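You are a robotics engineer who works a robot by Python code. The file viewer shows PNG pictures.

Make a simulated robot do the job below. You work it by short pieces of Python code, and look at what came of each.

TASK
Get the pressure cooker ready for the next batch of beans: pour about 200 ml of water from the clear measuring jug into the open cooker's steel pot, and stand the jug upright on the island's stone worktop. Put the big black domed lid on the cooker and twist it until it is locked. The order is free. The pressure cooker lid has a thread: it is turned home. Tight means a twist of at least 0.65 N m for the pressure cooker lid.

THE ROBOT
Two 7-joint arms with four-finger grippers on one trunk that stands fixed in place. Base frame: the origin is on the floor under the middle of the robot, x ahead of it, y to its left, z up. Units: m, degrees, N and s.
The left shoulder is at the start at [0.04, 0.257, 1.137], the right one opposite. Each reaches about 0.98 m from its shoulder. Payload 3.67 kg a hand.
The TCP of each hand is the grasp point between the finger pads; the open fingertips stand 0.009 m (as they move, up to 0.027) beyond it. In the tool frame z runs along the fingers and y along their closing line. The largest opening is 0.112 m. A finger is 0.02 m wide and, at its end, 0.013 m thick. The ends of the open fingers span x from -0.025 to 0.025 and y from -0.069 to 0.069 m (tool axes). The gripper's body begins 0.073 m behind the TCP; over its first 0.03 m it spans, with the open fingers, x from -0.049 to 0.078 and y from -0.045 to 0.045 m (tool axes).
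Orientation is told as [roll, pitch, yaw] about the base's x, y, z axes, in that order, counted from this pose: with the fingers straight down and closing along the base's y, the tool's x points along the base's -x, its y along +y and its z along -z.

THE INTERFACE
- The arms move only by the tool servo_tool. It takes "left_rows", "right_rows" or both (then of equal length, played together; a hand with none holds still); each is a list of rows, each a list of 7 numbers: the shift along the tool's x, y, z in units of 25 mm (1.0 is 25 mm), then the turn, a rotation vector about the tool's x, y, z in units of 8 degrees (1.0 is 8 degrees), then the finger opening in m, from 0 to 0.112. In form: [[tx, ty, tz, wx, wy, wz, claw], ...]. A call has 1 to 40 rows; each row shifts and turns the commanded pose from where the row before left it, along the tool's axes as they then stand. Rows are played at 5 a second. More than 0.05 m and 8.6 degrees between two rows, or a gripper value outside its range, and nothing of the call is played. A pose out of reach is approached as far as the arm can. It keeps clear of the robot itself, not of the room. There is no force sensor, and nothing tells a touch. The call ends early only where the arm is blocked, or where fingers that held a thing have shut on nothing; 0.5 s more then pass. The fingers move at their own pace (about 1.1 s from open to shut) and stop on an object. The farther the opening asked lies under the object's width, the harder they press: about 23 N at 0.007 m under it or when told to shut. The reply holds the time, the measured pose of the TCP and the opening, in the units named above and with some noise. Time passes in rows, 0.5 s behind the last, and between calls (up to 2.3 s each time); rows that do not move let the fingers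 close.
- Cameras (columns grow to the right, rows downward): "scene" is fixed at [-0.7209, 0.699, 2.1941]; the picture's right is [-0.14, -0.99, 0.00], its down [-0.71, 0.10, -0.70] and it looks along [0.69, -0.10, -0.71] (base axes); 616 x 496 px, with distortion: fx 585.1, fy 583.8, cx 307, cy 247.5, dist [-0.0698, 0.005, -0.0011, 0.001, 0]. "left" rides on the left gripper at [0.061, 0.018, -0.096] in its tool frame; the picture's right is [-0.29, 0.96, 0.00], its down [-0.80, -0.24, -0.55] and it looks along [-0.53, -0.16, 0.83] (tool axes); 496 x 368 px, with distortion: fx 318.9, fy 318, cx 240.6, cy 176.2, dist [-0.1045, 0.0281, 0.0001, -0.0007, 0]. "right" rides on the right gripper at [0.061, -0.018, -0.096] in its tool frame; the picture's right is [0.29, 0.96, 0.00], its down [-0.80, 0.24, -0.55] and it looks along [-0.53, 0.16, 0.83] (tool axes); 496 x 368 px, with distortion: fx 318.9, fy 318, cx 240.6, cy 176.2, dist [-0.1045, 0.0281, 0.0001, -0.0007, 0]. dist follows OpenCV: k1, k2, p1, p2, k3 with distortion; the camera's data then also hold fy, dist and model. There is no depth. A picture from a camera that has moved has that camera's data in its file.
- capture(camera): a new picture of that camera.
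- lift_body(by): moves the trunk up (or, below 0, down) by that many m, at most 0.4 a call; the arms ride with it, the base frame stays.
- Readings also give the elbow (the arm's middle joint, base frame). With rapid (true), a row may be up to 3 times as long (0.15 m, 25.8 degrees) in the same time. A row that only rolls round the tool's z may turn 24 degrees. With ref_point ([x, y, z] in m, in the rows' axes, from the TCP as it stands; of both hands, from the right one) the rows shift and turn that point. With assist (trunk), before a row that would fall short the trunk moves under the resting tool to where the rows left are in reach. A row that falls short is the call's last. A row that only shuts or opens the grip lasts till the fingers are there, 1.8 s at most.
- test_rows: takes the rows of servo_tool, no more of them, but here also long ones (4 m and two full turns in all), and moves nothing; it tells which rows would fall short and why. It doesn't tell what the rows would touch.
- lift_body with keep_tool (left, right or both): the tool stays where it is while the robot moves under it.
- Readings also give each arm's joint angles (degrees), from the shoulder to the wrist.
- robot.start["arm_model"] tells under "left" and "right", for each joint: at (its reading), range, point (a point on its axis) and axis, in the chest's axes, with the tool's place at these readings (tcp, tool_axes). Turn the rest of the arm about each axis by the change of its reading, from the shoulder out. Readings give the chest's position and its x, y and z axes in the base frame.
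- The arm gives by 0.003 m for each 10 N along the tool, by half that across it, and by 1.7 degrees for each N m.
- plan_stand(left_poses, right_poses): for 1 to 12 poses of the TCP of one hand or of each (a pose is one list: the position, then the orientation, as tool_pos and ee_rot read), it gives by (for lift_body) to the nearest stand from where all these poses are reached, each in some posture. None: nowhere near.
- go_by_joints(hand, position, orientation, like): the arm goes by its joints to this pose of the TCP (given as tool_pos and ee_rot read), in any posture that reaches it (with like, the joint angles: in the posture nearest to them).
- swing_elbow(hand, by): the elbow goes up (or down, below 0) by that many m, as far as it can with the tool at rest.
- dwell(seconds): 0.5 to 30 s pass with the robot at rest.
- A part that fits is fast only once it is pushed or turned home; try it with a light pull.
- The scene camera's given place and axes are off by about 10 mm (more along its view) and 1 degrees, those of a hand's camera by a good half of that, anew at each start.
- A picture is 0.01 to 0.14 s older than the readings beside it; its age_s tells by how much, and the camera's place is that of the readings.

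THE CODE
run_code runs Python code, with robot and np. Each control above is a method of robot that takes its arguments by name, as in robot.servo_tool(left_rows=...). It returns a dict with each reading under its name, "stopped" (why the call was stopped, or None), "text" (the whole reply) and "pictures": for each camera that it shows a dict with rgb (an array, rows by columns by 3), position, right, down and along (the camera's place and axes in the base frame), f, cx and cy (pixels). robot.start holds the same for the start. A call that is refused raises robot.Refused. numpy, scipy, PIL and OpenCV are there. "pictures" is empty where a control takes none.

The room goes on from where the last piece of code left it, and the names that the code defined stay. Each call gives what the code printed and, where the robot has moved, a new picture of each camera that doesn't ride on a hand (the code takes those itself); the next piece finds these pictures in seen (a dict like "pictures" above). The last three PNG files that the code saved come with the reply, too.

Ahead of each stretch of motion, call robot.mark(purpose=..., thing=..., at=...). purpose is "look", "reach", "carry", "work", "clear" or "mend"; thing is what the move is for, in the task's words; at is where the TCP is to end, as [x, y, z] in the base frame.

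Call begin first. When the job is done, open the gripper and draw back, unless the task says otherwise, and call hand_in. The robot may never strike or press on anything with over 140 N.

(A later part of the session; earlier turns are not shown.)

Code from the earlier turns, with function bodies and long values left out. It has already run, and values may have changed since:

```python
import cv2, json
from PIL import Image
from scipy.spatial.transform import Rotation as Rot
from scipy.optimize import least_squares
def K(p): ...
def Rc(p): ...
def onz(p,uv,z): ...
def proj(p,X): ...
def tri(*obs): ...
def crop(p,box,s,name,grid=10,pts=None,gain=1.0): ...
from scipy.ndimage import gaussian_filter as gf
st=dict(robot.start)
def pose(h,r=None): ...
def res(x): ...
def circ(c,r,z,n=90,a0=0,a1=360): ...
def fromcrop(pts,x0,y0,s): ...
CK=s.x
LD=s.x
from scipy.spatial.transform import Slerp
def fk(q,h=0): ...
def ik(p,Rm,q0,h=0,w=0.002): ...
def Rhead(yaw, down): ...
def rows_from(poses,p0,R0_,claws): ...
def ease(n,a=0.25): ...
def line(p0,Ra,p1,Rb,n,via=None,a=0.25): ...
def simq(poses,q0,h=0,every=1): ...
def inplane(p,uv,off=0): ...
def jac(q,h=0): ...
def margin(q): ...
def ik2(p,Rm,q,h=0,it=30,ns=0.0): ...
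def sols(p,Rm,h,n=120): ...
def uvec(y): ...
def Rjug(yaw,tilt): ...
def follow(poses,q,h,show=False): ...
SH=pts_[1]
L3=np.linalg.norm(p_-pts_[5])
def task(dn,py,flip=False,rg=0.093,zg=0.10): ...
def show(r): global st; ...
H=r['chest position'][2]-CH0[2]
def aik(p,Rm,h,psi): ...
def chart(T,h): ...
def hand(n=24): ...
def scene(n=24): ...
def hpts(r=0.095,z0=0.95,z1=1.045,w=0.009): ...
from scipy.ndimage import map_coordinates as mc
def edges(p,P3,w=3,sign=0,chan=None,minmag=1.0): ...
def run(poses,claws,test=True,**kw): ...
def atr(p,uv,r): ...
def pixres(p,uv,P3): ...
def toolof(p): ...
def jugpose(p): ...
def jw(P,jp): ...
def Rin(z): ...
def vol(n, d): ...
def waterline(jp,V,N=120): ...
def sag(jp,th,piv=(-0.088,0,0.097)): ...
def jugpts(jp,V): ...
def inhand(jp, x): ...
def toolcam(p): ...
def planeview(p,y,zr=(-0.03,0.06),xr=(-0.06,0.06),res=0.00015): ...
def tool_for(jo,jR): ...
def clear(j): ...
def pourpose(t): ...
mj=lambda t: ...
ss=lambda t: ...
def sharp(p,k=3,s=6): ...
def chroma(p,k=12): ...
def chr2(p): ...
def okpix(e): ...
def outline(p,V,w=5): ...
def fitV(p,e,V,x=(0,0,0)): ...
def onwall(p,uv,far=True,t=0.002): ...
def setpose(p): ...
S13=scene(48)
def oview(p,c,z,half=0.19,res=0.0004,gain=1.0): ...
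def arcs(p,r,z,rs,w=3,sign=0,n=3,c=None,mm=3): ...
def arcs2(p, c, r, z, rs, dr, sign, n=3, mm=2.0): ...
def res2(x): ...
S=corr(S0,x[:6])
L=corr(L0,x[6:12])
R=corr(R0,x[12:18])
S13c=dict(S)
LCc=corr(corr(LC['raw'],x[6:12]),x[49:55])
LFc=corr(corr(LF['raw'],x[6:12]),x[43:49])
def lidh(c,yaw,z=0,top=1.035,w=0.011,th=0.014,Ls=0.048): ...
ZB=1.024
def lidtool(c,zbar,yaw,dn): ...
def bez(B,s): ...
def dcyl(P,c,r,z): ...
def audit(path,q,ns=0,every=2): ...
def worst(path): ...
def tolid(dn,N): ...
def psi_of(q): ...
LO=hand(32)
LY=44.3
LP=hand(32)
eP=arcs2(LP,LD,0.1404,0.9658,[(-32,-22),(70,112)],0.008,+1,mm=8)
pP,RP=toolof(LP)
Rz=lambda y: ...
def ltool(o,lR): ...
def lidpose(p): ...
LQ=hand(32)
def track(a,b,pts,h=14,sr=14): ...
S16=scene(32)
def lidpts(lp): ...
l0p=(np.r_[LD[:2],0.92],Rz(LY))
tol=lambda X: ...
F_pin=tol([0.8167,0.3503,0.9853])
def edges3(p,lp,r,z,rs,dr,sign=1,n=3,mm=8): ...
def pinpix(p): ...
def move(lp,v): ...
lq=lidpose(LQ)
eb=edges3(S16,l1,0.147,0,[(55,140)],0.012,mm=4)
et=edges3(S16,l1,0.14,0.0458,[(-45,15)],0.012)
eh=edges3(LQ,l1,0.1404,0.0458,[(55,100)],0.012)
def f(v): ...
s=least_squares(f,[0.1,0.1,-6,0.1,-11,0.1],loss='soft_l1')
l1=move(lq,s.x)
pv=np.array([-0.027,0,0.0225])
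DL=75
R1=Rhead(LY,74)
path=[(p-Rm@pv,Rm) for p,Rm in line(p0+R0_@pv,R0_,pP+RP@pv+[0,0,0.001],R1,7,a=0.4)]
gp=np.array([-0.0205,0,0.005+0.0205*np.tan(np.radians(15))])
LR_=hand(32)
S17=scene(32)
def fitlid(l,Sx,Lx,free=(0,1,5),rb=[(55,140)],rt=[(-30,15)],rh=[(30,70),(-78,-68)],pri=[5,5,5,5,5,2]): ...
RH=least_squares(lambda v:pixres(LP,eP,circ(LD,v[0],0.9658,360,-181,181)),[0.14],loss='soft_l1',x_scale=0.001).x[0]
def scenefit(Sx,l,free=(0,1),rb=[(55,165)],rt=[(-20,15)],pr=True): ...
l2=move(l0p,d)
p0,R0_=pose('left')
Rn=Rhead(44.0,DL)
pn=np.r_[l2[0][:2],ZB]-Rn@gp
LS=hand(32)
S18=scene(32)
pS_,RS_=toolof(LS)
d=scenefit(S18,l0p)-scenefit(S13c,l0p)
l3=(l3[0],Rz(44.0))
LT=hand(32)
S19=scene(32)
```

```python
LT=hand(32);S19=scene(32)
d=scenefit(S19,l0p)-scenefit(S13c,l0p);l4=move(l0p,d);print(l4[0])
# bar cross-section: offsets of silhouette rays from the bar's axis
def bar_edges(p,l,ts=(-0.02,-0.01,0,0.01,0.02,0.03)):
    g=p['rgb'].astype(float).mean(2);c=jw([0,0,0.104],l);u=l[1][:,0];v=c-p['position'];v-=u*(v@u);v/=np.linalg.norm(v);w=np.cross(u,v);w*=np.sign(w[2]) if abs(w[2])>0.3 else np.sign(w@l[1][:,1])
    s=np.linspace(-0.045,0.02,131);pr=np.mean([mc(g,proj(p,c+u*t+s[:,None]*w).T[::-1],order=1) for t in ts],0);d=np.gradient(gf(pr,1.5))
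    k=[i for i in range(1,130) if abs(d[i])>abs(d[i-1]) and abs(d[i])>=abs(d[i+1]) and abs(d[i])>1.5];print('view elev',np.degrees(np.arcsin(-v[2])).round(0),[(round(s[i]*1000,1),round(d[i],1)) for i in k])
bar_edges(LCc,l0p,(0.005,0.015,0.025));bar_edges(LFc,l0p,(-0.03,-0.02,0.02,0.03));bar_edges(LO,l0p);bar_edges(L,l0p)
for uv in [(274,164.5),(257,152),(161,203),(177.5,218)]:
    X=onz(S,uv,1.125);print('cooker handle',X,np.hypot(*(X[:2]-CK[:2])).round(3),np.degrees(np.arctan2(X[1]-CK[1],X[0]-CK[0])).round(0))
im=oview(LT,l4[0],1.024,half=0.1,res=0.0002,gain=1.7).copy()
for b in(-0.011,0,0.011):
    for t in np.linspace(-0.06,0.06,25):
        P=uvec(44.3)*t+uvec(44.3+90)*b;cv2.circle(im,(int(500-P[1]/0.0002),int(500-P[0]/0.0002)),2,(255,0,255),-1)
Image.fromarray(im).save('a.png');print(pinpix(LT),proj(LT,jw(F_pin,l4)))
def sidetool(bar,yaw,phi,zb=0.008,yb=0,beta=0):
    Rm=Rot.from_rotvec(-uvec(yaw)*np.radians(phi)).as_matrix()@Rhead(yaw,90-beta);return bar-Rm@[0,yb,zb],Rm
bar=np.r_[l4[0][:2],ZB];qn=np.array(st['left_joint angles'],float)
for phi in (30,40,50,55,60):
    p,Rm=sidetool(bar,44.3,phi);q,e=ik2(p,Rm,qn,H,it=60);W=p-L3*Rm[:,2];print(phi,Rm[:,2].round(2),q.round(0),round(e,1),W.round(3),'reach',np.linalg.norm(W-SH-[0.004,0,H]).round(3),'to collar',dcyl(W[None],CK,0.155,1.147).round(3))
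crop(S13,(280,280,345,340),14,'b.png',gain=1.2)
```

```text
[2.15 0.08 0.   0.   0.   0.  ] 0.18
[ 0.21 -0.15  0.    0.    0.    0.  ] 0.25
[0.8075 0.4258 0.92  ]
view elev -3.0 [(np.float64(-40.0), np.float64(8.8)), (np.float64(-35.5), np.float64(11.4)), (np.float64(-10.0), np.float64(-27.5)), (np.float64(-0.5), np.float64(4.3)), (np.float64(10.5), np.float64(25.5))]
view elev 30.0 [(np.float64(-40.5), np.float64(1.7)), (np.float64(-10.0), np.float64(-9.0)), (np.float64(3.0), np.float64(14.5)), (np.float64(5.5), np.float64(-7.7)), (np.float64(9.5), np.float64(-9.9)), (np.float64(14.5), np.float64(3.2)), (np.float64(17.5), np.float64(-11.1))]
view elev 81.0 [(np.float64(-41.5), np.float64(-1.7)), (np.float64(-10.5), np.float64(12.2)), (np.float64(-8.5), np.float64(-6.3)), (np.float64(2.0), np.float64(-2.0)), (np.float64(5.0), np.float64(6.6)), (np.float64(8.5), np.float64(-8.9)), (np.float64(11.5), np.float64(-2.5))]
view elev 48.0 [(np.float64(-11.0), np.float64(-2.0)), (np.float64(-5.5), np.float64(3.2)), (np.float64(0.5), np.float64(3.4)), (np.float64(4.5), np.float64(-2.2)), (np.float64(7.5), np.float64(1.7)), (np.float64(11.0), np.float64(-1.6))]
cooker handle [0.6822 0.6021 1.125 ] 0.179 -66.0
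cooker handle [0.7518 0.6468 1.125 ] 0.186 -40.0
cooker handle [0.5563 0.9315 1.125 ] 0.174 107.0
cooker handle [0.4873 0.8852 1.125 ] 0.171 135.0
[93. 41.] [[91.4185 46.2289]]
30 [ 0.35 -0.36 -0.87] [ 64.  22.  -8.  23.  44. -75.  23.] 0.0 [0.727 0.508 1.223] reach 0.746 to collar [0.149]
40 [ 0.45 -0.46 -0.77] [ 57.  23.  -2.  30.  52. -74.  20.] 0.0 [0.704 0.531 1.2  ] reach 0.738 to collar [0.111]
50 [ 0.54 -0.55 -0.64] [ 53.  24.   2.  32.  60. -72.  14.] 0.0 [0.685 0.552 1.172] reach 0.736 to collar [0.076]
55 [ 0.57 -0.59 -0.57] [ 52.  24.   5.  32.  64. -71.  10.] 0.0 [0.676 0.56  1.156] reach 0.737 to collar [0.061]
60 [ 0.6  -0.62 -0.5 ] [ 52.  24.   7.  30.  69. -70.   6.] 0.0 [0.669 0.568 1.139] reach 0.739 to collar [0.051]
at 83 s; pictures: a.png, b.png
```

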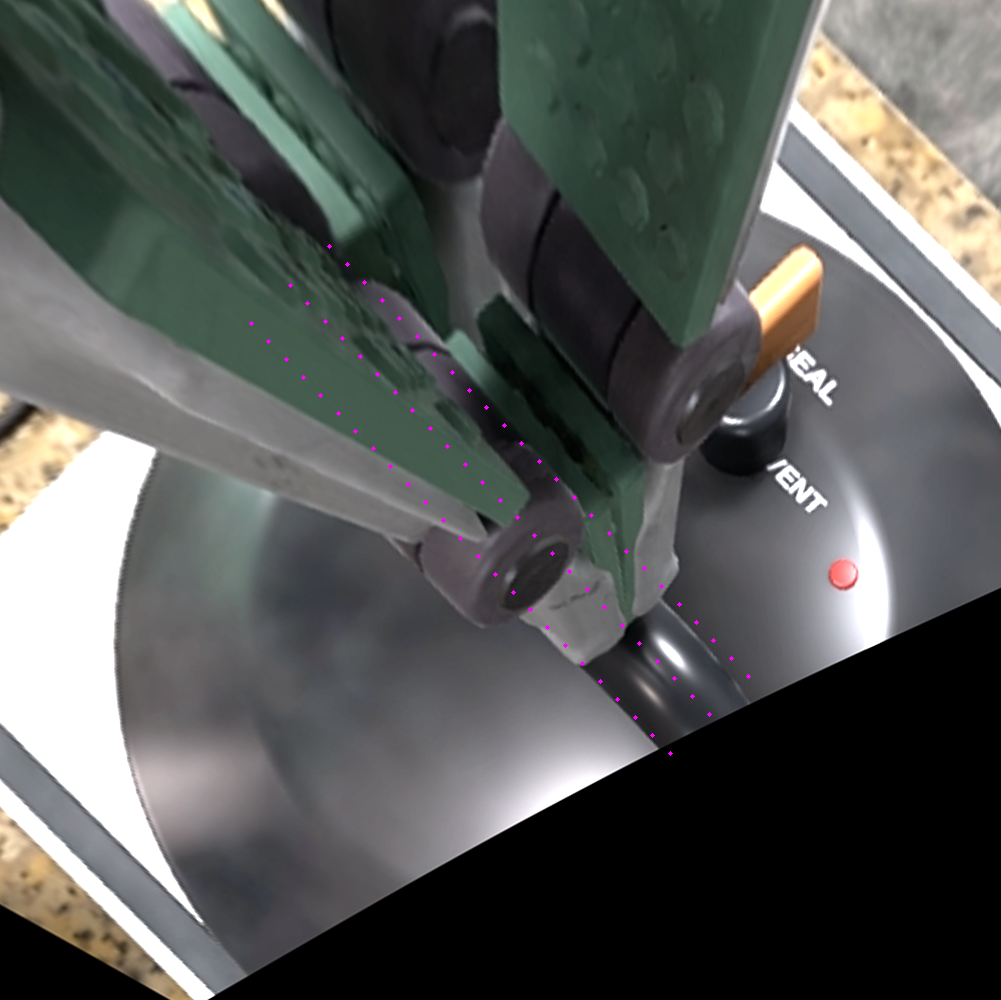

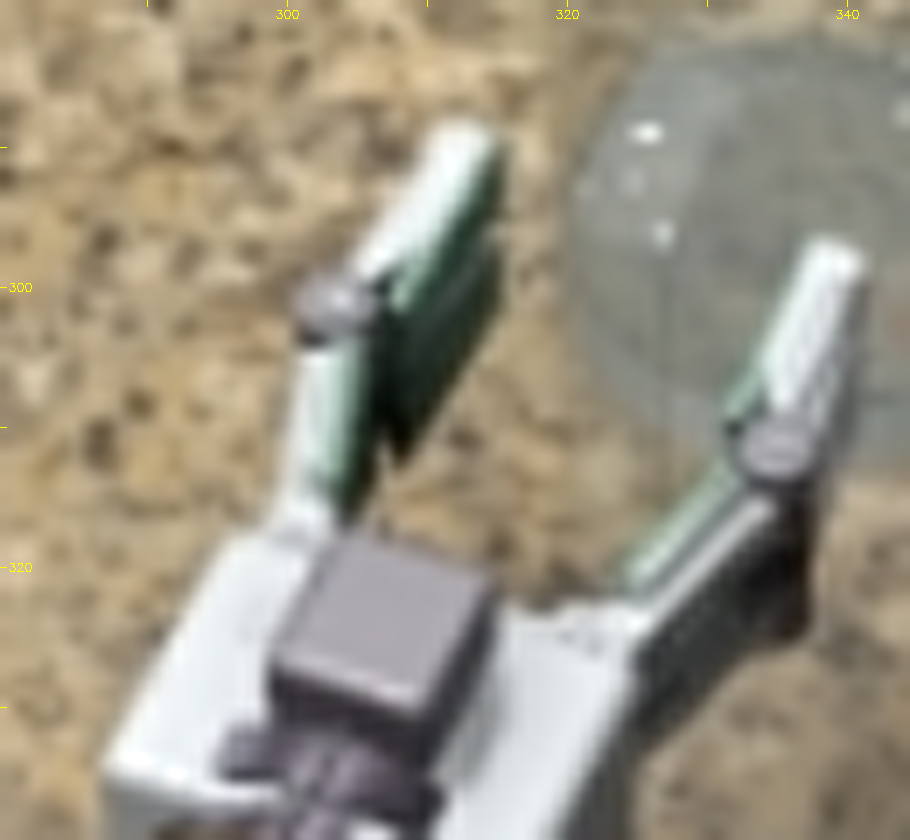

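```python
def torres(p,uv,l,T):
    n=cv2.undistortPoints(np.array(uv,float).reshape(-1,1,2),K(p),np.array(p['dist']))[:,0]
    d=np.c_[n,np.ones(len(n))]@Rc(p).T@l[1];d/=np.linalg.norm(d,axis=1)[:,None];o=(p['position']-l[0])@l[1]
    t=(T[1]-o[2])/d[:,2]
    for _ in range(12):
        X=o+d*t[:,None];C=np.c_[X[:,:2]*(T[0]/np.linalg.norm(X[:,:2],axis=1))[:,None],np.full(len(X),T[1])];t=((C-o)*d).sum(1)
    X=o+d*t[:,None];v=X-C;sg_=np.sign((v[:,:2]*C[:,:2]).sum(1)/T[0]+0.3*v[:,2]);return (sg_*np.linalg.norm(v,axis=1)-T[2])/t*p['f']
eO2=edges3(LO,l0p,0.1404,0.0458,[(-130,-106),(-28,-4),(60,100)],0.012)
eS2=edges3(S13c,l0p,0.139,0.0458,[(-124,-100),(-55,15)],0.012);eL2=edges3(L,l0p,0.139,0.0458,[(-44,5)],0.012)
def f(v):
    l=(np.r_[v[3:5],0.92],l0p[1]);T=v[:3]
    return np.r_[torres(LO,eO2,l,T),torres(LP,eP,l,T)*.7,torres(S13c,eS2,l,T)*2,torres(L,eL2,l,T)*2,(v[2]-0.008)/0.004,(v[3:5]-LD[:2])/0.001]
s=least_squares(f,[0.13,0.958,0.008,LD[0],LD[1]],loss='soft_l1',x_scale=0.001);print(s.x,s.fun.round(1));TT=s.x[:3];l0q=(np.r_[s.x[3:5],0.92],l0p[1])
X=tri((S,(346.3,166.6)),(L,(251,257.4)),(R,(332.7,261.3)),(LO,(113.8,5)),(LP,pinpix(LP)));print(X);F_pin=(X[0]-l0q[0])@l0q[1]
def handfit(p,l,rh,free=(0,1,5),pri=(5,5,3,3,3,1.5),extra=None):
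    eh=edges3(p,l,0.142,0.0458,rh,0.012,sign=0);pp=pinpix(p)
    def full(u): v=np.zeros(6);v[list(free)]=u;return v
    def f(u):
        v=full(u);m=move(l,v);return np.r_[torres(p,eh,m,TT),[] if pp is None else proj(p,jw(F_pin,m))[0]-pp,v/pri]
    s=least_squares(f,np.full(len(free),0.1),loss='soft_l1');m=move(l,full(s.x));print(full(s.x).round(2),m[0],s.fun.round(1));return m
handfit(LS,l3,[(35,70),(-78,-62)]);l5=handfit(LT,l4,[(38,95),(-122,-100),(-78,-58)])
```

```text
[0.1315 0.0427 0.0091 0.8046 0.4239] [ 0.6  0.6  0.5  0.4  0.4  0.2  0.4  0.3  0.3  0.3 -0.2 -0.2  0.   0.
  0.   0.8  1.3  0.1  0.2  0.   0.   0.1  0.   0.   0.1  0.1  0.1  0.1
  0.1  0.3 -0.3 -0.4 -0.4 -0.5 -0.5 -1.5  3.7  3.2 -0.8 -0.9 -0.8 -0.6
 -0.3 -0.2 -0.9 -0.3 -0.6 -0.4 -0.1 -0.1 -0.3 -0.3 -0.4 -0.5 -0.1  0.1
 -0.   0.   0.1  0.1  0.3 -0.  -0.5  0.1 -0.1 -0.4 -0.4 -0.3 -0.3 -0.3
 -0.1  0.1 -0.3 -0.1 -0.1 -0.2  0.   0.1  0.1  0.3 -1.7 -0.4]
(array([0.8168, 0.3504, 0.9852]), [0.0002, 0.0006, 0.0004, 0.0007, 0.0002])
[ 0.47 -0.14  0.    0.    0.   -4.06] [0.8075 0.4245 0.92  ] [ 6.1 -1.  -0.7 -0.6 -0.5 -0.3  0.   0.2  0.3  0.7  1.2  1.3  1.8  3.9
  0.   0.3  0.1 -0.   0.   0.   0.  -2.7]
[-3.96  2.06  0.    0.    0.   -0.15] [0.8033 0.4245 0.92  ] [-0.2 -0.3 -0.2 -0.3 -0.4 -0.3 -0.4 -0.3 -0.2 -0.  -0.2 -0.3 -0.5 -0.7
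  1.  11.5 11.3  3.2  4.4 -0.6 -0.8  9.8 -2.3  0.  -0.8  0.4  0.   0.
  0.  -0.1]
at 83 s; pictures: none, as the robot has not moved
```

```python
l5=move(l4,[-2,1.7,0,0,0,0]);bar=np.r_[l5[0][:2],ZB+0.0003];BY=44.0
setpose(LT);p0,R0_=pose('left');b0=R0_.T@(bar-p0);print(b0)
PH=50;pe,Re=sidetool(bar,BY,PH,zb=0.0065,yb=0.001);sl=Slerp([0,1],Rot.from_matrix([R0_,Re]));N=16;path=[];cl=[]
for t in np.arange(1,N+1)/N:
    Rm=sl(float(ss(t/0.92))).as_matrix();b=np.array([b0[0]*(1-ss((t-0.1)/0.7)),b0[1]+(0.001-b0[1])*ss(t),b0[2]+0.003*np.sin(np.pi*min(1,t/0.4))+(0.0065-b0[2])*ss((t-0.22)/0.78)])
    path.append((bar-Rm@b,Rm));cl.append(0.036 if t<0.75 else 0.029)
tipc=np.array([[x_,y_,0.0265] for x_ in(-.025,.025) for y_ in(-1,1)])
for (p,Rm),c in zip(path,cl):
    W=p-L3*Rm[:,2];T=p+(tipc*[1,c/2+0.013,1])@Rm.T;print('reach %.3f collar %.3f handle %.3f tip z %.4f'%(np.linalg.norm(W-SH-[0.004,0,H]),dcyl(W[None],CK,0.155,1.147)[0],dcyl(W[None],CK,0.182,1.125)[0],T[:,2].min()))
robot.mark(purpose='mend',thing='big black domed lid',at=pe.round(3).tolist())
r=run(path,cl)
LU=hand(32);S20=scene(32);print(scenefit(S20,l0p,rb=[(100,165)],rt=[(-20,15)]))
crop(LU,(0,0,496,368),2,'a.png',grid=20,gain=1.3,pts=proj(LU,lidpts(l5)))
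crop(S20,(240,105,380,225),7,'b.png',gain=1.4,pts=proj(S20,lidpts(l5)))
```

```text
[-0.0102  0.0018  0.0488]
reach 0.720 collar 0.295 handle 0.284 tip z 1.0380
reach 0.716 collar 0.288 handle 0.277 tip z 1.0385
reach 0.712 collar 0.276 handle 0.266 tip z 1.0381
reach 0.708 collar 0.260 handle 0.252 tip z 1.0365
reach 0.705 collar 0.240 handle 0.233 tip z 1.0328
reach 0.704 collar 0.218 handle 0.211 tip z 1.0273
reach 0.704 collar 0.193 handle 0.188 tip z 1.0215
reach 0.707 collar 0.169 handle 0.164 tip z 1.0157
reach 0.710 collar 0.145 handle 0.141 tip z 1.0098
reach 0.715 collar 0.124 handle 0.120 tip z 1.0044
reach 0.721 collar 0.105 handle 0.100 tip z 0.9996
reach 0.726 collar 0.091 handle 0.085 tip z 0.9981
reach 0.731 collar 0.081 handle 0.073 tip z 0.9952
reach 0.734 collar 0.076 handle 0.066 tip z 0.9930
reach 0.735 collar 0.076 handle 0.065 tip z 0.9916
reach 0.735 collar 0.076 handle 0.065 tip z 0.9911
max step 6.0 mm 5.3 deg 16 rows
stopped: None | t 86.8 [0.8022, 0.4293, 1.0305] [-50.1, -0.2, 43.9] open 0.029 q [50.2, 23.2, 5.8, 37.9, 57.7, -73.4, 15.3] elbow [0.3062, 0.3972, 1.2014] chest [0.0075, 0.0015, 1.3811]
err mm [0.3 0.5 1.3] deg [ 0.07 -0.21 -0.1 ]
[-3.57 -2.65  0.    0.    0.    0.  ] 1.7
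[-3.5684 -2.6539  0.      0.      0.      0.    ]
at 87 s; pictures: scene, a.png, b.png
```

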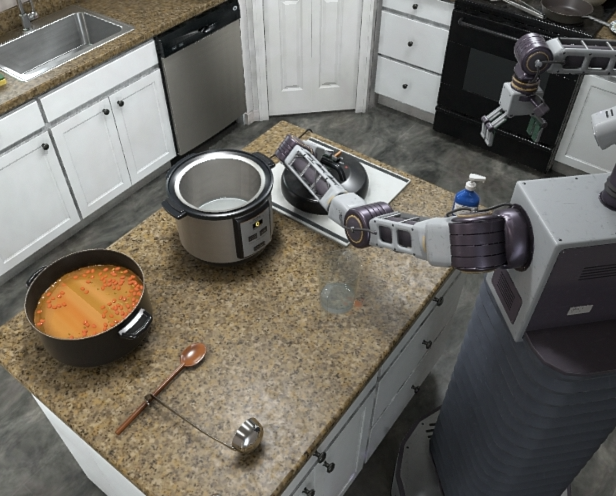

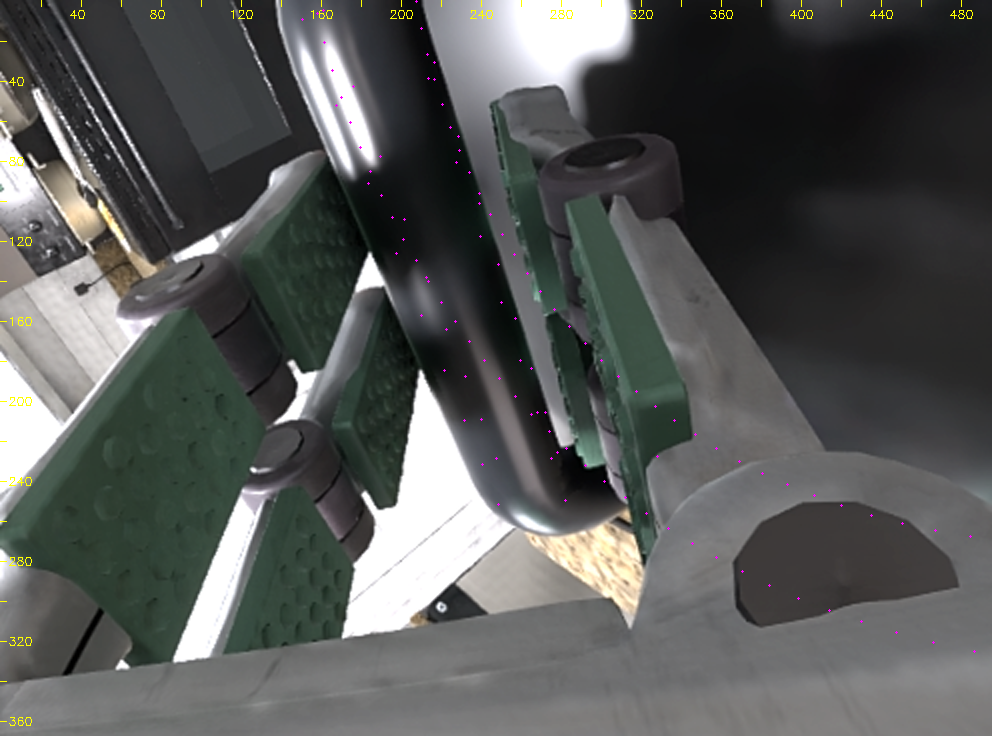

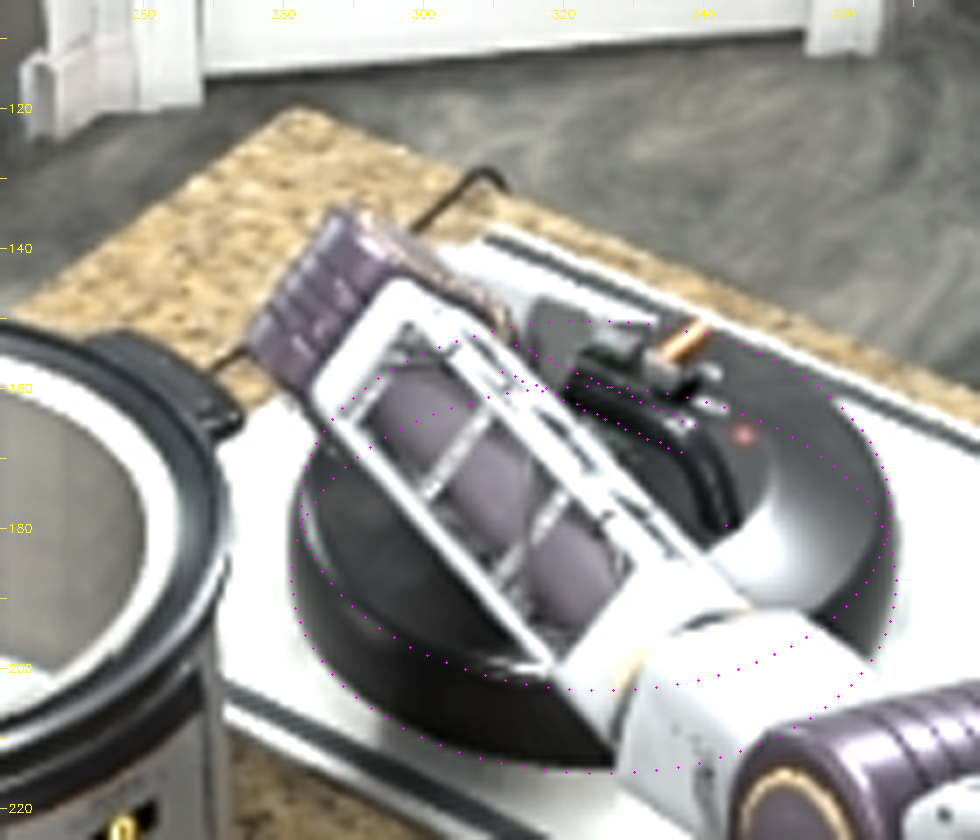

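```python
setpose(LU);robot.mark(purpose='mend',thing='big black domed lid',at=pe.round(3).tolist())
r=robot.servo_tool(left_rows=[[0,0,0.03,0,0,0,0.0],[0,0,0,0,0,0,0.0]]);show(r)
LV=hand(32);S21=scene(32);pV,RV=toolof(LV)
LT_p=RV.T@(l5[0]-pV);LT_R=RV.T@Rz(BY)
setpose(LV);robot.mark(purpose='carry',thing='big black domed lid',at=[0.606,0.762,1.245])
r=run(line(pV,RV,pV+[0,0,0.025],RV,7,a=0.4),0.0)
LW=hand(32);S22=scene(32)
crop(LV,(0,0,496,368),2,'a.png',grid=20,gain=1.3,pts=proj(LV,lidpts(lidpose(LV))))
crop(LW,(0,0,496,368),2,'b.png',grid=20,gain=1.3,pts=proj(LW,lidpts(lidpose(LW))))
crop(S22,(240,105,380,225),7,'c.png',gain=1.4,pts=proj(S22,lidpts(lidpose(LW))))
```

```text
stopped: None | t 88.0 [0.8023, 0.4293, 1.03] [-50.1, 0.1, 44.2] open 0.0203 q [50.4, 23.1, 5.8, 37.5, 57.6, -73.4, 15.5] elbow [0.3062, 0.3972, 1.2014] chest [0.0073, 0.0015, 1.3811]
max step 5.9 mm 0.0 deg 7 rows
stopped: None | t 90.4 [0.8045, 0.4294, 1.0536] [-49.9, 0.0, 43.9] open 0.0203 q [49.8, 23.5, 5.6, 42.2, 57.1, -75.7, 18.8] elbow [0.3067, 0.4037, 1.1983] chest [0.0078, 0.0024, 1.3812]
err mm [ 2.2  0.1 -1.1] deg [ 0.27  0.06 -0.08]
at 90 s; pictures: scene, a.png, b.png, c.png
```

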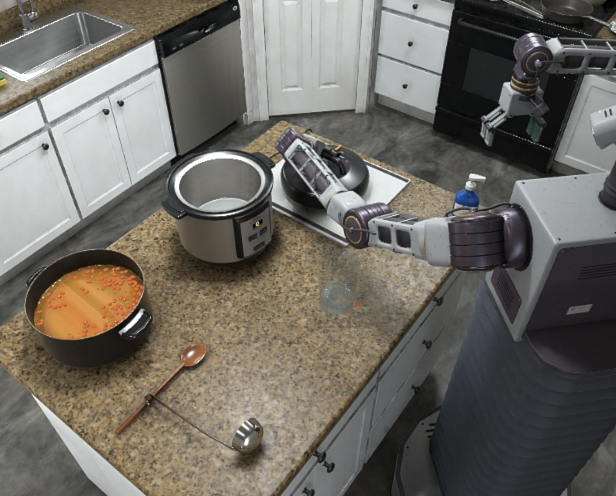

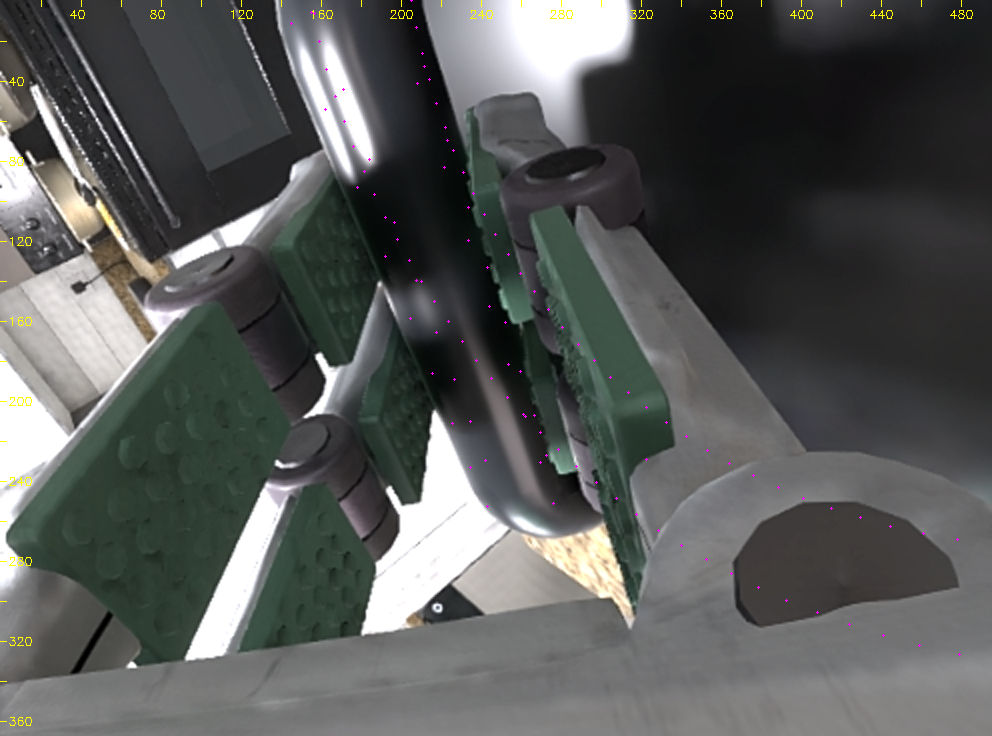

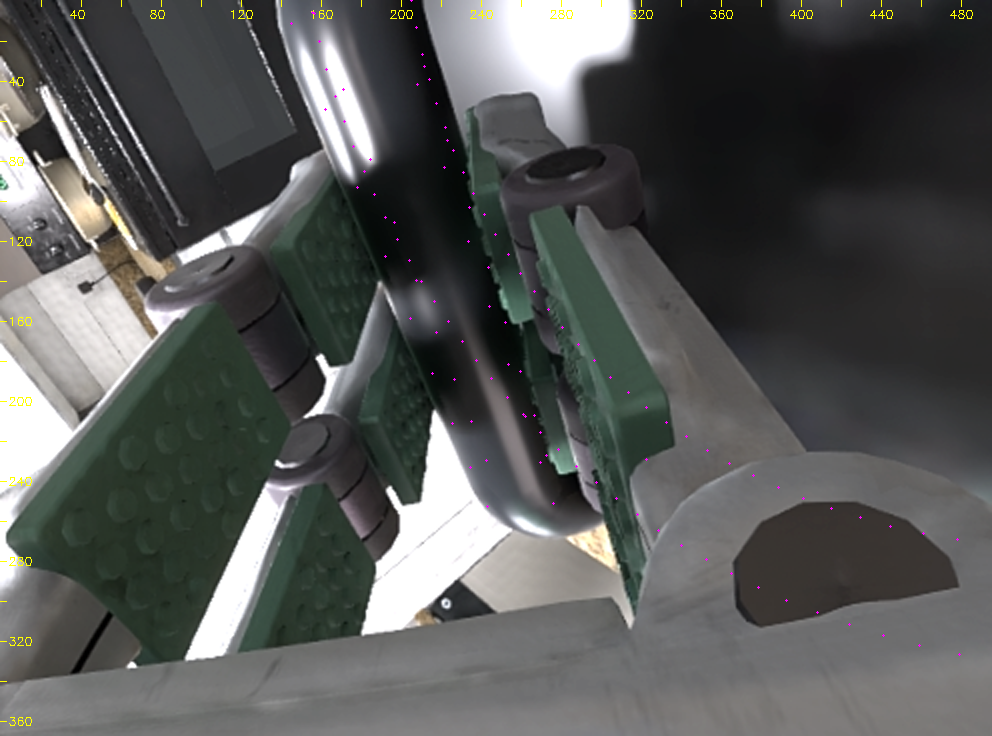

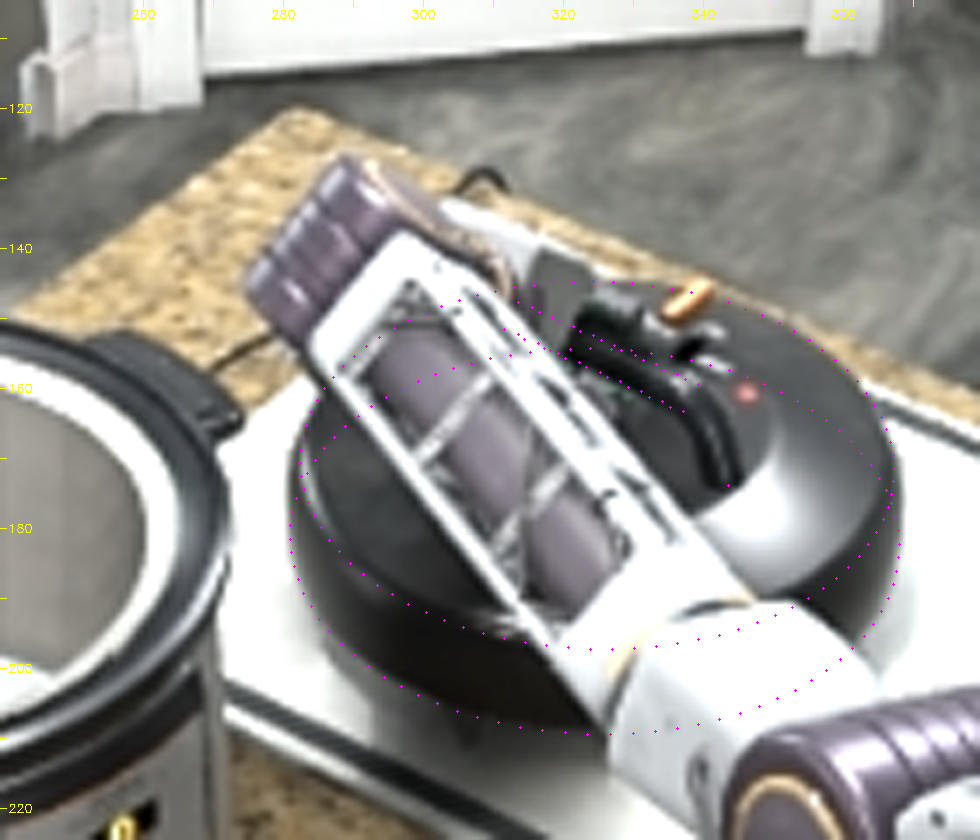

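```python
setpose(LW);lo,lR=lidpose(LW);YSET=192;end=np.r_[CK[:2],1.178];N=40
B=[lo,lo+[0.0,0,0.2],np.r_[lo[:2]+[-0.02,0.0],1.22],np.r_[lo[:2]*0.7+end[:2]*0.3-[0.03,0.015],1.215],end]
u=np.linspace(0,1,400);Pc=np.array([bez(B,s) for s in u]);Ls=np.r_[0,np.cumsum(np.linalg.norm(np.diff(Pc,axis=0),axis=1))]
tt=np.arange(1,N+1)/N;ys=np.r_[np.zeros(6),ease(N-6,0.3)]
LPs=[(bez(B,np.interp(s*Ls[-1],Ls,u)),Rz(BY+(YSET-BY)*y)) for s,y in zip(ease(N,0.3),ys)]
path=[ltool(*l) for l in LPs]
print(np.array([min(dcyl(jw(circ((0,0),0.162,0),l),CK,0.156,1.147).min(),dcyl(jw(circ((0,0),0.15,0),l),CK,0.186,1.127).min()) for l in LPs]).round(3))
print(np.array([np.linalg.norm(p-L3*Rm[:,2]-SH-[0.004,0,H]) for p,Rm in path]).round(3))
p0,R0_=pose('left');turn=[ltool(np.r_[CK[:2],1.135],Rz(y)) for y in range(YSET,50,-10)]
print(robot.test_rows(left_rows=rows_from(path[1::2]+turn,p0,R0_,0.0))['text'])
print(robot.test_rows(left_rows=rows_from(path,p0,R0_,0.0))['text'])
qe=audit(path+turn,np.array(st['left_joint angles'],float),ns=2,every=4)
```

```text
[0.057 0.057 0.057 0.057 0.057 0.057 0.057 0.057 0.056 0.055 0.054 0.052
 0.049 0.045 0.039 0.037 0.039 0.037 0.042 0.048 0.051 0.053 0.053 0.053
 0.052 0.05  0.049 0.047 0.044 0.042 0.04  0.038 0.037 0.035 0.034 0.033
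 0.032 0.032 0.032 0.032]
[0.73  0.73  0.729 0.727 0.725 0.723 0.72  0.714 0.707 0.698 0.688 0.675
 0.662 0.648 0.634 0.619 0.605 0.592 0.581 0.573 0.567 0.562 0.561 0.561
 0.564 0.569 0.576 0.584 0.595 0.608 0.621 0.634 0.647 0.658 0.667 0.676
 0.682 0.687 0.69  0.691]
every row is in reach
every row is in reach
0 [0.8  0.43 1.05] [ 53.  23.   5.  36.  57. -75.  17.] 0 el [0.32 0.4  1.21] jug arm 0.085 hand 0.306 cooker arm -0.001 hand 0.055
4 [0.8  0.43 1.08] [ 53.  24.   4.  40.  58. -76.  19.] 0 el [0.31 0.4  1.21] jug arm 0.087 hand 0.310 cooker arm 0.017 hand 0.055
8 [0.8  0.43 1.12] [ 51.  25.   3.  49.  57. -79.  28.] 0 el [0.31 0.41 1.21] jug arm 0.082 hand 0.325 cooker arm 0.059 hand 0.061
12 [0.79 0.43 1.2 ] [ 48.  27.   3.  66.  52. -79.  49.] 0 el [0.29 0.42 1.19] jug arm 0.069 hand 0.350 cooker arm 0.116 hand 0.113
16 [0.77 0.46 1.28] [ 45.  30.   1.  82.  38. -80.  78.] 0 el [0.28 0.43 1.19] jug arm 0.064 hand 0.378 cooker arm 0.162 hand 0.153
20 [0.73 0.52 1.31] [ 42.  34.   2.  92.  22. -86. 101.] 0 el [0.26 0.45 1.19] jug arm 0.062 hand 0.374 cooker arm 0.177 hand 0.121
24 [0.69 0.59 1.31] [ 42.  36.   1.  92.   7. -92. 118.] 0 el [0.25 0.46 1.19] jug arm 0.065 hand 0.353 cooker arm 0.176 hand 0.108
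28 [0.65 0.66 1.3 ] [ 45.  37.   0.  85.  -8. -98. 132.] 0 el [0.26 0.47 1.2 ] jug arm 0.079 hand 0.345 cooker arm 0.164 hand 0.100
32 [0.62 0.72 1.29] [  52.   36.   -1.   71.  -21. -101.  144.] 0 el [0.28 0.46 1.23] jug arm 0.105 hand 0.352 cooker arm 0.153 hand 0.093
36 [0.61 0.75 1.29] [  58.   35.   -1.   59.  -29. -102.  151.] 0 el [0.3  0.46 1.26] jug arm 0.131 hand 0.361 cooker arm 0.152 hand 0.088
40 [0.61 0.76 1.24] [ 56.  33.   2.  56. -32. -99. 154.] 0 el [0.3  0.45 1.24] jug arm 0.115 hand 0.336 cooker arm 0.127 hand 0.044
44 [0.61 0.76 1.24] [ 34.  37.  17.  84.  -6. -85. 121.] 0 el [0.22 0.48 1.17] jug arm 0.047 hand 0.320 cooker arm 0.122 hand 0.044
48 [0.6  0.76 1.24] [ 26.  43.  30.  84.  32. -78.  81.] 0 el [0.17 0.51 1.17] jug arm 0.068 hand 0.325 cooker arm 0.131 hand 0.044
52 [0.6  0.77 1.24] [ 39.  53.  24.  56.  63. -88.  36.] 0 el [0.19 0.54 1.24] jug arm 0.132 hand 0.341 cooker arm 0.137 hand 0.044
54 [0.61 0.77 1.24] [ 80.  56.  -0.  12.  59. -96.   3.] 0 el [0.24 0.55 1.38] jug arm 0.253 hand 0.358 cooker arm 0.174 hand 0.044
at 90 s; pictures: scene
```

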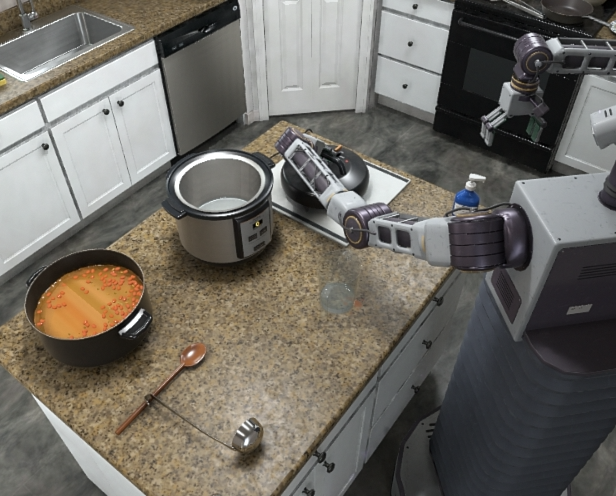

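```python
print(psi_of(st['left_joint angles']),worst(path[::3]),worst(turn[:-1:2]))
assert worst(path[::3]).min()>0.005
robot.mark(purpose='carry',thing='big black domed lid',at=(path[-1][0]-[0,0,0.04]).round(3).tolist())
r=run(path,0.0)
LX=hand(32);S23=scene(48);lx=lidpose(LX);print(lx[0],Rot.from_matrix(lx[1]).as_euler('ZYX',degrees=True))
crop(LX,(0,0,496,368),2,'a.png',grid=20,gain=1.3,pts=proj(LX,lidpts(lx)))
crop(S23,(150,110,290,240),7,'b.png',gain=1.5,pts=proj(S23,lidpts(lx)))
```

```text
11 [0.086 0.087 0.087 0.076 0.065 0.057 0.05  0.045 0.044 0.053 0.074 0.1
 0.123 0.132] [0.11  0.06  0.033 0.026 0.035 0.062 0.113]
max step 21.2 mm 6.2 deg 40 rows
stopped: None | t 98.8 [0.6073, 0.7601, 1.2901] [-49.8, 0.3, -167.9] open 0.0203 q [58.0, 33.5, 2.7, 60.3, -33.3, -103.3, 150.3] elbow [0.3057, 0.455, 1.2537] chest [0.0079, 0.0043, 1.3799]
err mm [-1.6 -0.6  2.4] deg [-0.3  -0.23  0.12]
[0.6076 0.7627 1.1793] [-168.0811    0.3633    0.3084]
at 99 s; pictures: scene, a.png, b.png
```

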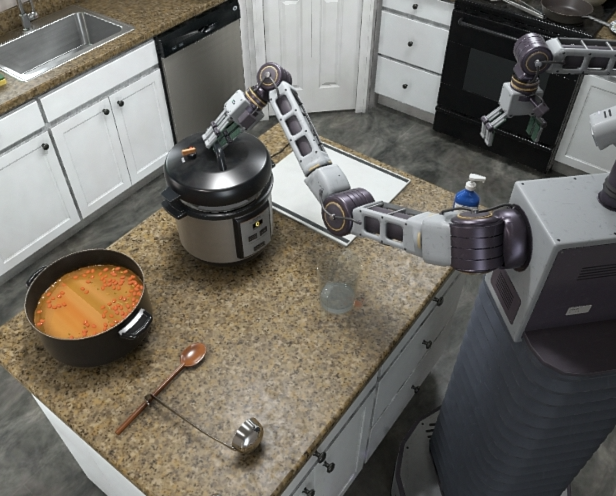

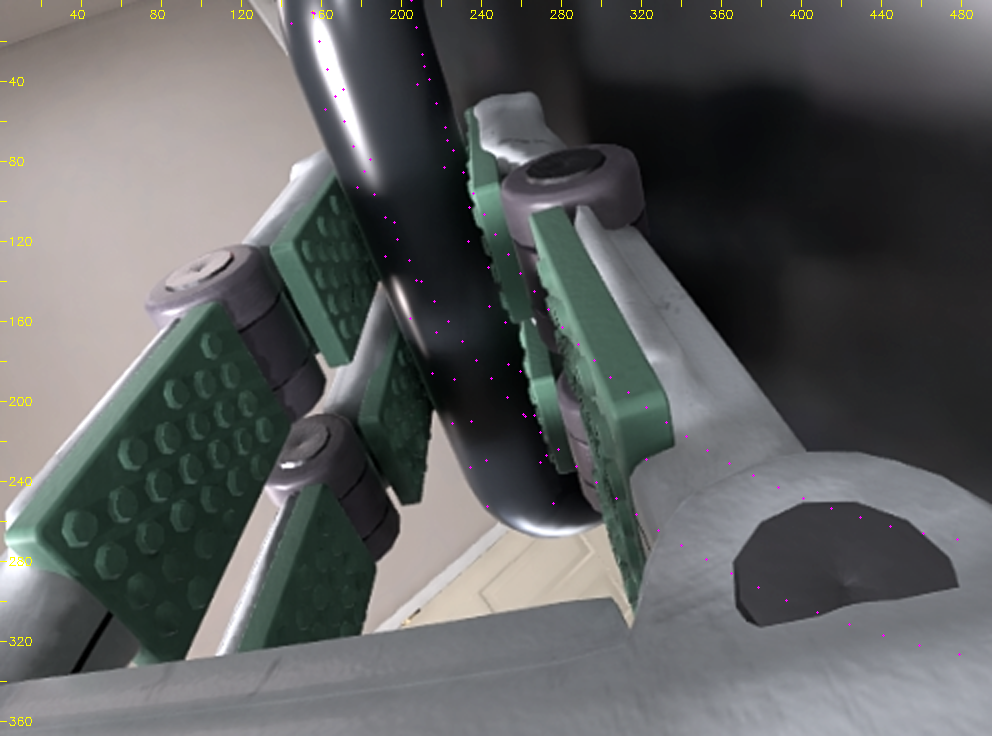

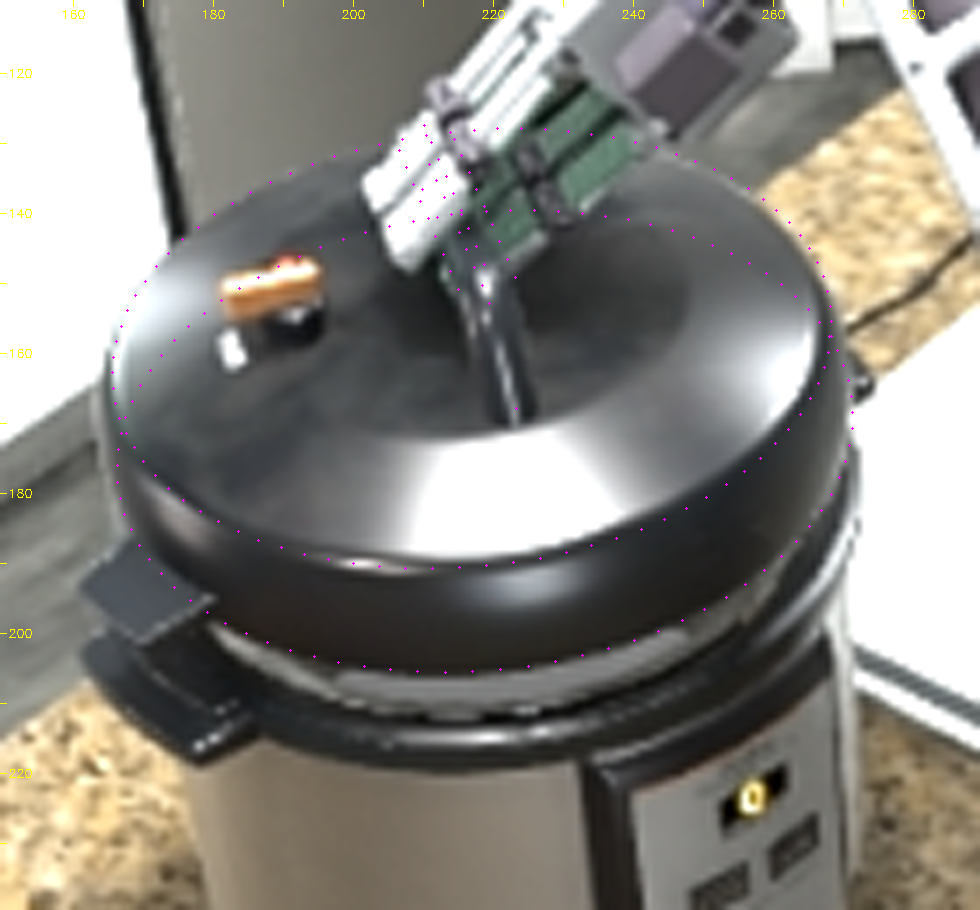

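```python
def wr(rs,yaw): return [(a-yaw,b-yaw) for a,b in rs]
def scenefit2(Sx,l,free=(0,1),rb=[(140,235),(88,108)],rt=[(-72,-32),(28,50),(62,80)],out=None):
    yaw=Rot.from_matrix(l[1]).as_euler('ZYX',degrees=True)[0]
    eb=edges3(Sx,l,0.1468,0,wr(rb,yaw),0.008,mm=4);et=edges3(Sx,l,0.1395,0.0458,wr(rt,yaw),0.009,mm=4)
    def full(u): v=np.zeros(6);v[list(free)]=u;return v
    def f(u):
        m=move(l,full(u));return np.r_[pixres(Sx,eb,jw(circ((0,0),0.1468,0,360,-181,181),m)),torres(Sx,et,m,TT)]*3
    s=least_squares(f,np.full(len(free),0.1),loss='soft_l1');m=move(l,full(s.x))
    print(full(s.x).round(2),m[0],'med',np.median(abs(s.fun)).round(2),len(eb),len(et),'sd',np.sqrt(np.diag(np.linalg.inv(s.jac.T@s.jac))).round(2))
    if out: crop(Sx,(150,110,290,240),7,out,gain=1.5,pts=np.r_[eb,et])
    return m
print('rest',l0q[0]);scenefit2(S13c,l0q,rb=[(100,250)],rt=[(-75,-50),(-15,70)])
m=scenefit2(S23,lx,out='a.png');scenefit2(S23,lx,free=(0,1,2));scenefit2(S23,lx,free=(0,1,3,4))
e=arcs2(S13c,CK,0.1168,1.1351,[(-110,95)],0.006,+1);print(least_squares(lambda v:pixres(S13c,e,circ(v[:2],v[2],1.1351,360,-181,181)),[CK[0],CK[1],0.1168],loss='soft_l1',x_scale=.001).x,CK[:2])
```

```text
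rest [0.8046 0.4239 0.92  ]
[ 0.89 -0.78  0.    0.    0.    0.  ] [0.8057 0.424  0.92  ] med 0.52 50 38 sd [0.25 0.29]
[ 1.91 -2.92  0.    0.    0.    0.  ] [0.6051 0.7651 1.1793] med 0.87 39 28 sd [0.28 0.34]
[-8.31 -1.51 -8.78  0.    0.    0.  ] [0.6155 0.7658 1.1706] med 0.61 39 28 sd [1.81 0.42 1.52]
[ 2.1  -2.84  0.   -0.28 -0.82  0.  ] [0.6034 0.7652 1.1793] med 0.78 39 28 sd [0.27 0.53 0.22 0.14]
[0.6085 0.765  0.1168] [0.6087 0.7652]
at 99 s; pictures: a.png
```

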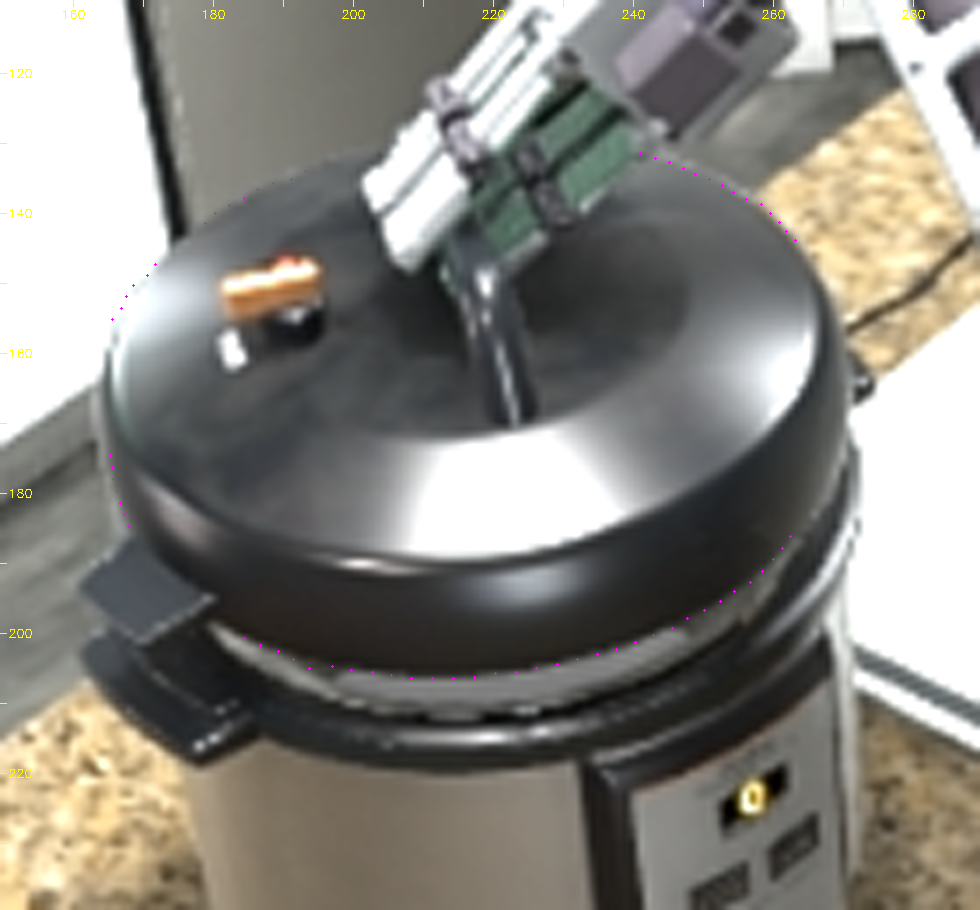

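```python
a_,b_=toolof(LX);LT_p=b_.T@(np.array([0.6065,0.7647,1.1793])-a_)
def goto_lid(z,yaw,n,xy=None,test=True):
    p0,R0_=pose('left');o0=p0+R0_@LT_p;lR0=R0_@LT_R;o1=np.r_[CK[:2] if xy is None else xy,z]
    return run([ltool(*l) for l in line(o0,lR0,o1,Rz(yaw),n,a=0.4)],0.0,test=test)
def state(n=16):
    Lx=hand(n);Sx=scene(n);setpose(Lx);l=lidpose(Lx);print('lid by arm',l[0],Rot.from_matrix(l[1]).as_euler('ZYX',degrees=True).round(2),'bar in hand',track(LX,Lx,[(255,250),(160,60)],h=12,sr=8).tolist());m=scenefit2(Sx,l);return Lx,Sx,l,m
setpose(LX);robot.mark(purpose='carry',thing='big black domed lid',at=[0.609,0.761,1.25])
goto_lid(1.149,YSET,7)
LY_,S24,l,m=state()
crop(S24,(150,110,290,240),7,'b.png',gain=1.5,pts=proj(S24,lidpts(l)))
```

```text
max step 7.2 mm 0.1 deg 7 rows
stopped: None | t 100.5 [0.6099, 0.7606, 1.2586] [-50.3, 0.0, -167.8] open 0.0203 q [55.2, 33.7, 2.1, 59.5, -32.2, -101.6, 153.1] elbow [0.2986, 0.4526, 1.2406] chest [0.008, 0.0043, 1.3802]
err mm [-0.1  2.  -0.2] deg [0.13 0.17 0.22]
lid by arm [0.6084 0.7677 1.1475] [-167.96   -0.14   -0.32] bar in hand [[-0.03, 0.01, 1.0], [-0.94, -2.08, 1.0]]
[ 1.28 -0.13  0.    0.    0.    0.  ] [0.6071 0.7676 1.1475] med 0.98 35 27 sd [0.33 0.34]
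at 101 s; pictures: scene, b.png
```

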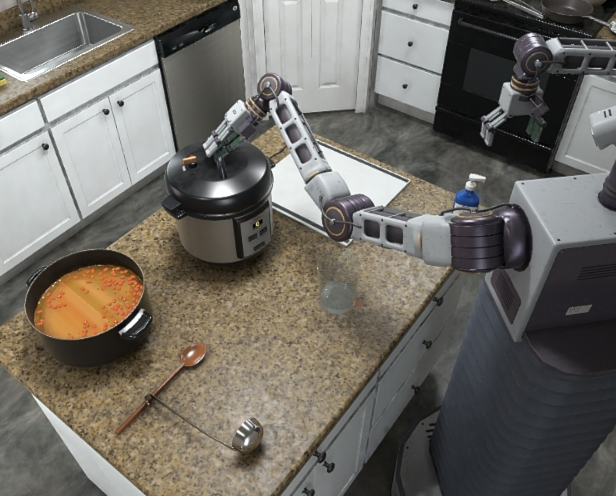

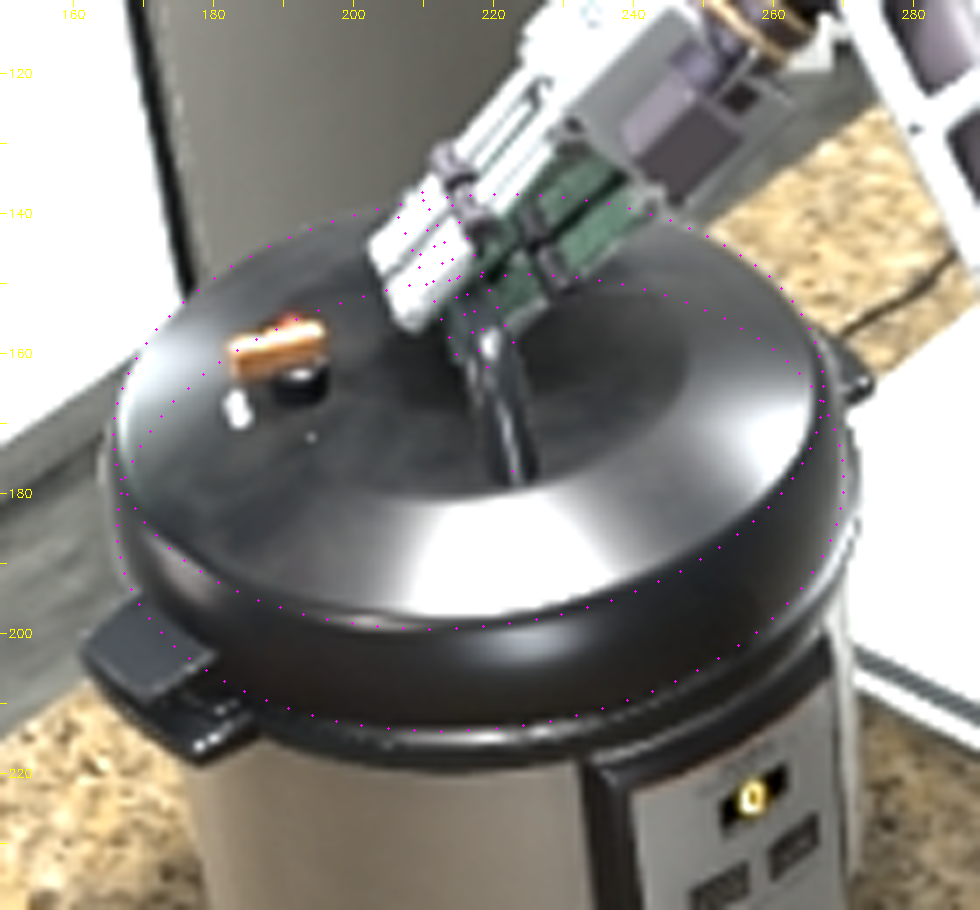

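```python
robot.mark(purpose='carry',thing='big black domed lid',at=[0.609,0.759,1.25])
goto_lid(1.140,YSET,4,xy=[0.6088,0.7655])
LZ,S25,l,m=state()
crop(S25,(150,110,290,240),7,'b.png',gain=1.5,pts=proj(S25,lidpts(l)))
```

```text
max step 2.9 mm 0.1 deg 4 rows
stopped: None | t 101.6 [0.6126, 0.7584, 1.2562] [-50.7, 0.1, -168.0] open 0.0203 q [55.1, 33.5, 2.1, 59.5, -32.4, -101.3, 153.2] elbow [0.2971, 0.4536, 1.2402] chest [0.0081, 0.0039, 1.3813]
err mm [ 2.5 -0.5  6.4] deg [0.54 0.16 0.02]
lid by arm [0.6088 0.7655 1.1461] [-168.07    0.01   -0.5 ] bar in hand [[-0.0, -0.04, 1.0], [1.05, 2.91, 1.0]]
[-1.16  0.53  0.    0.    0.    0.  ] [0.61   0.7652 1.1461] med 0.69 37 28 sd [0.3  0.31]
at 102 s; pictures: scene, b.png
```

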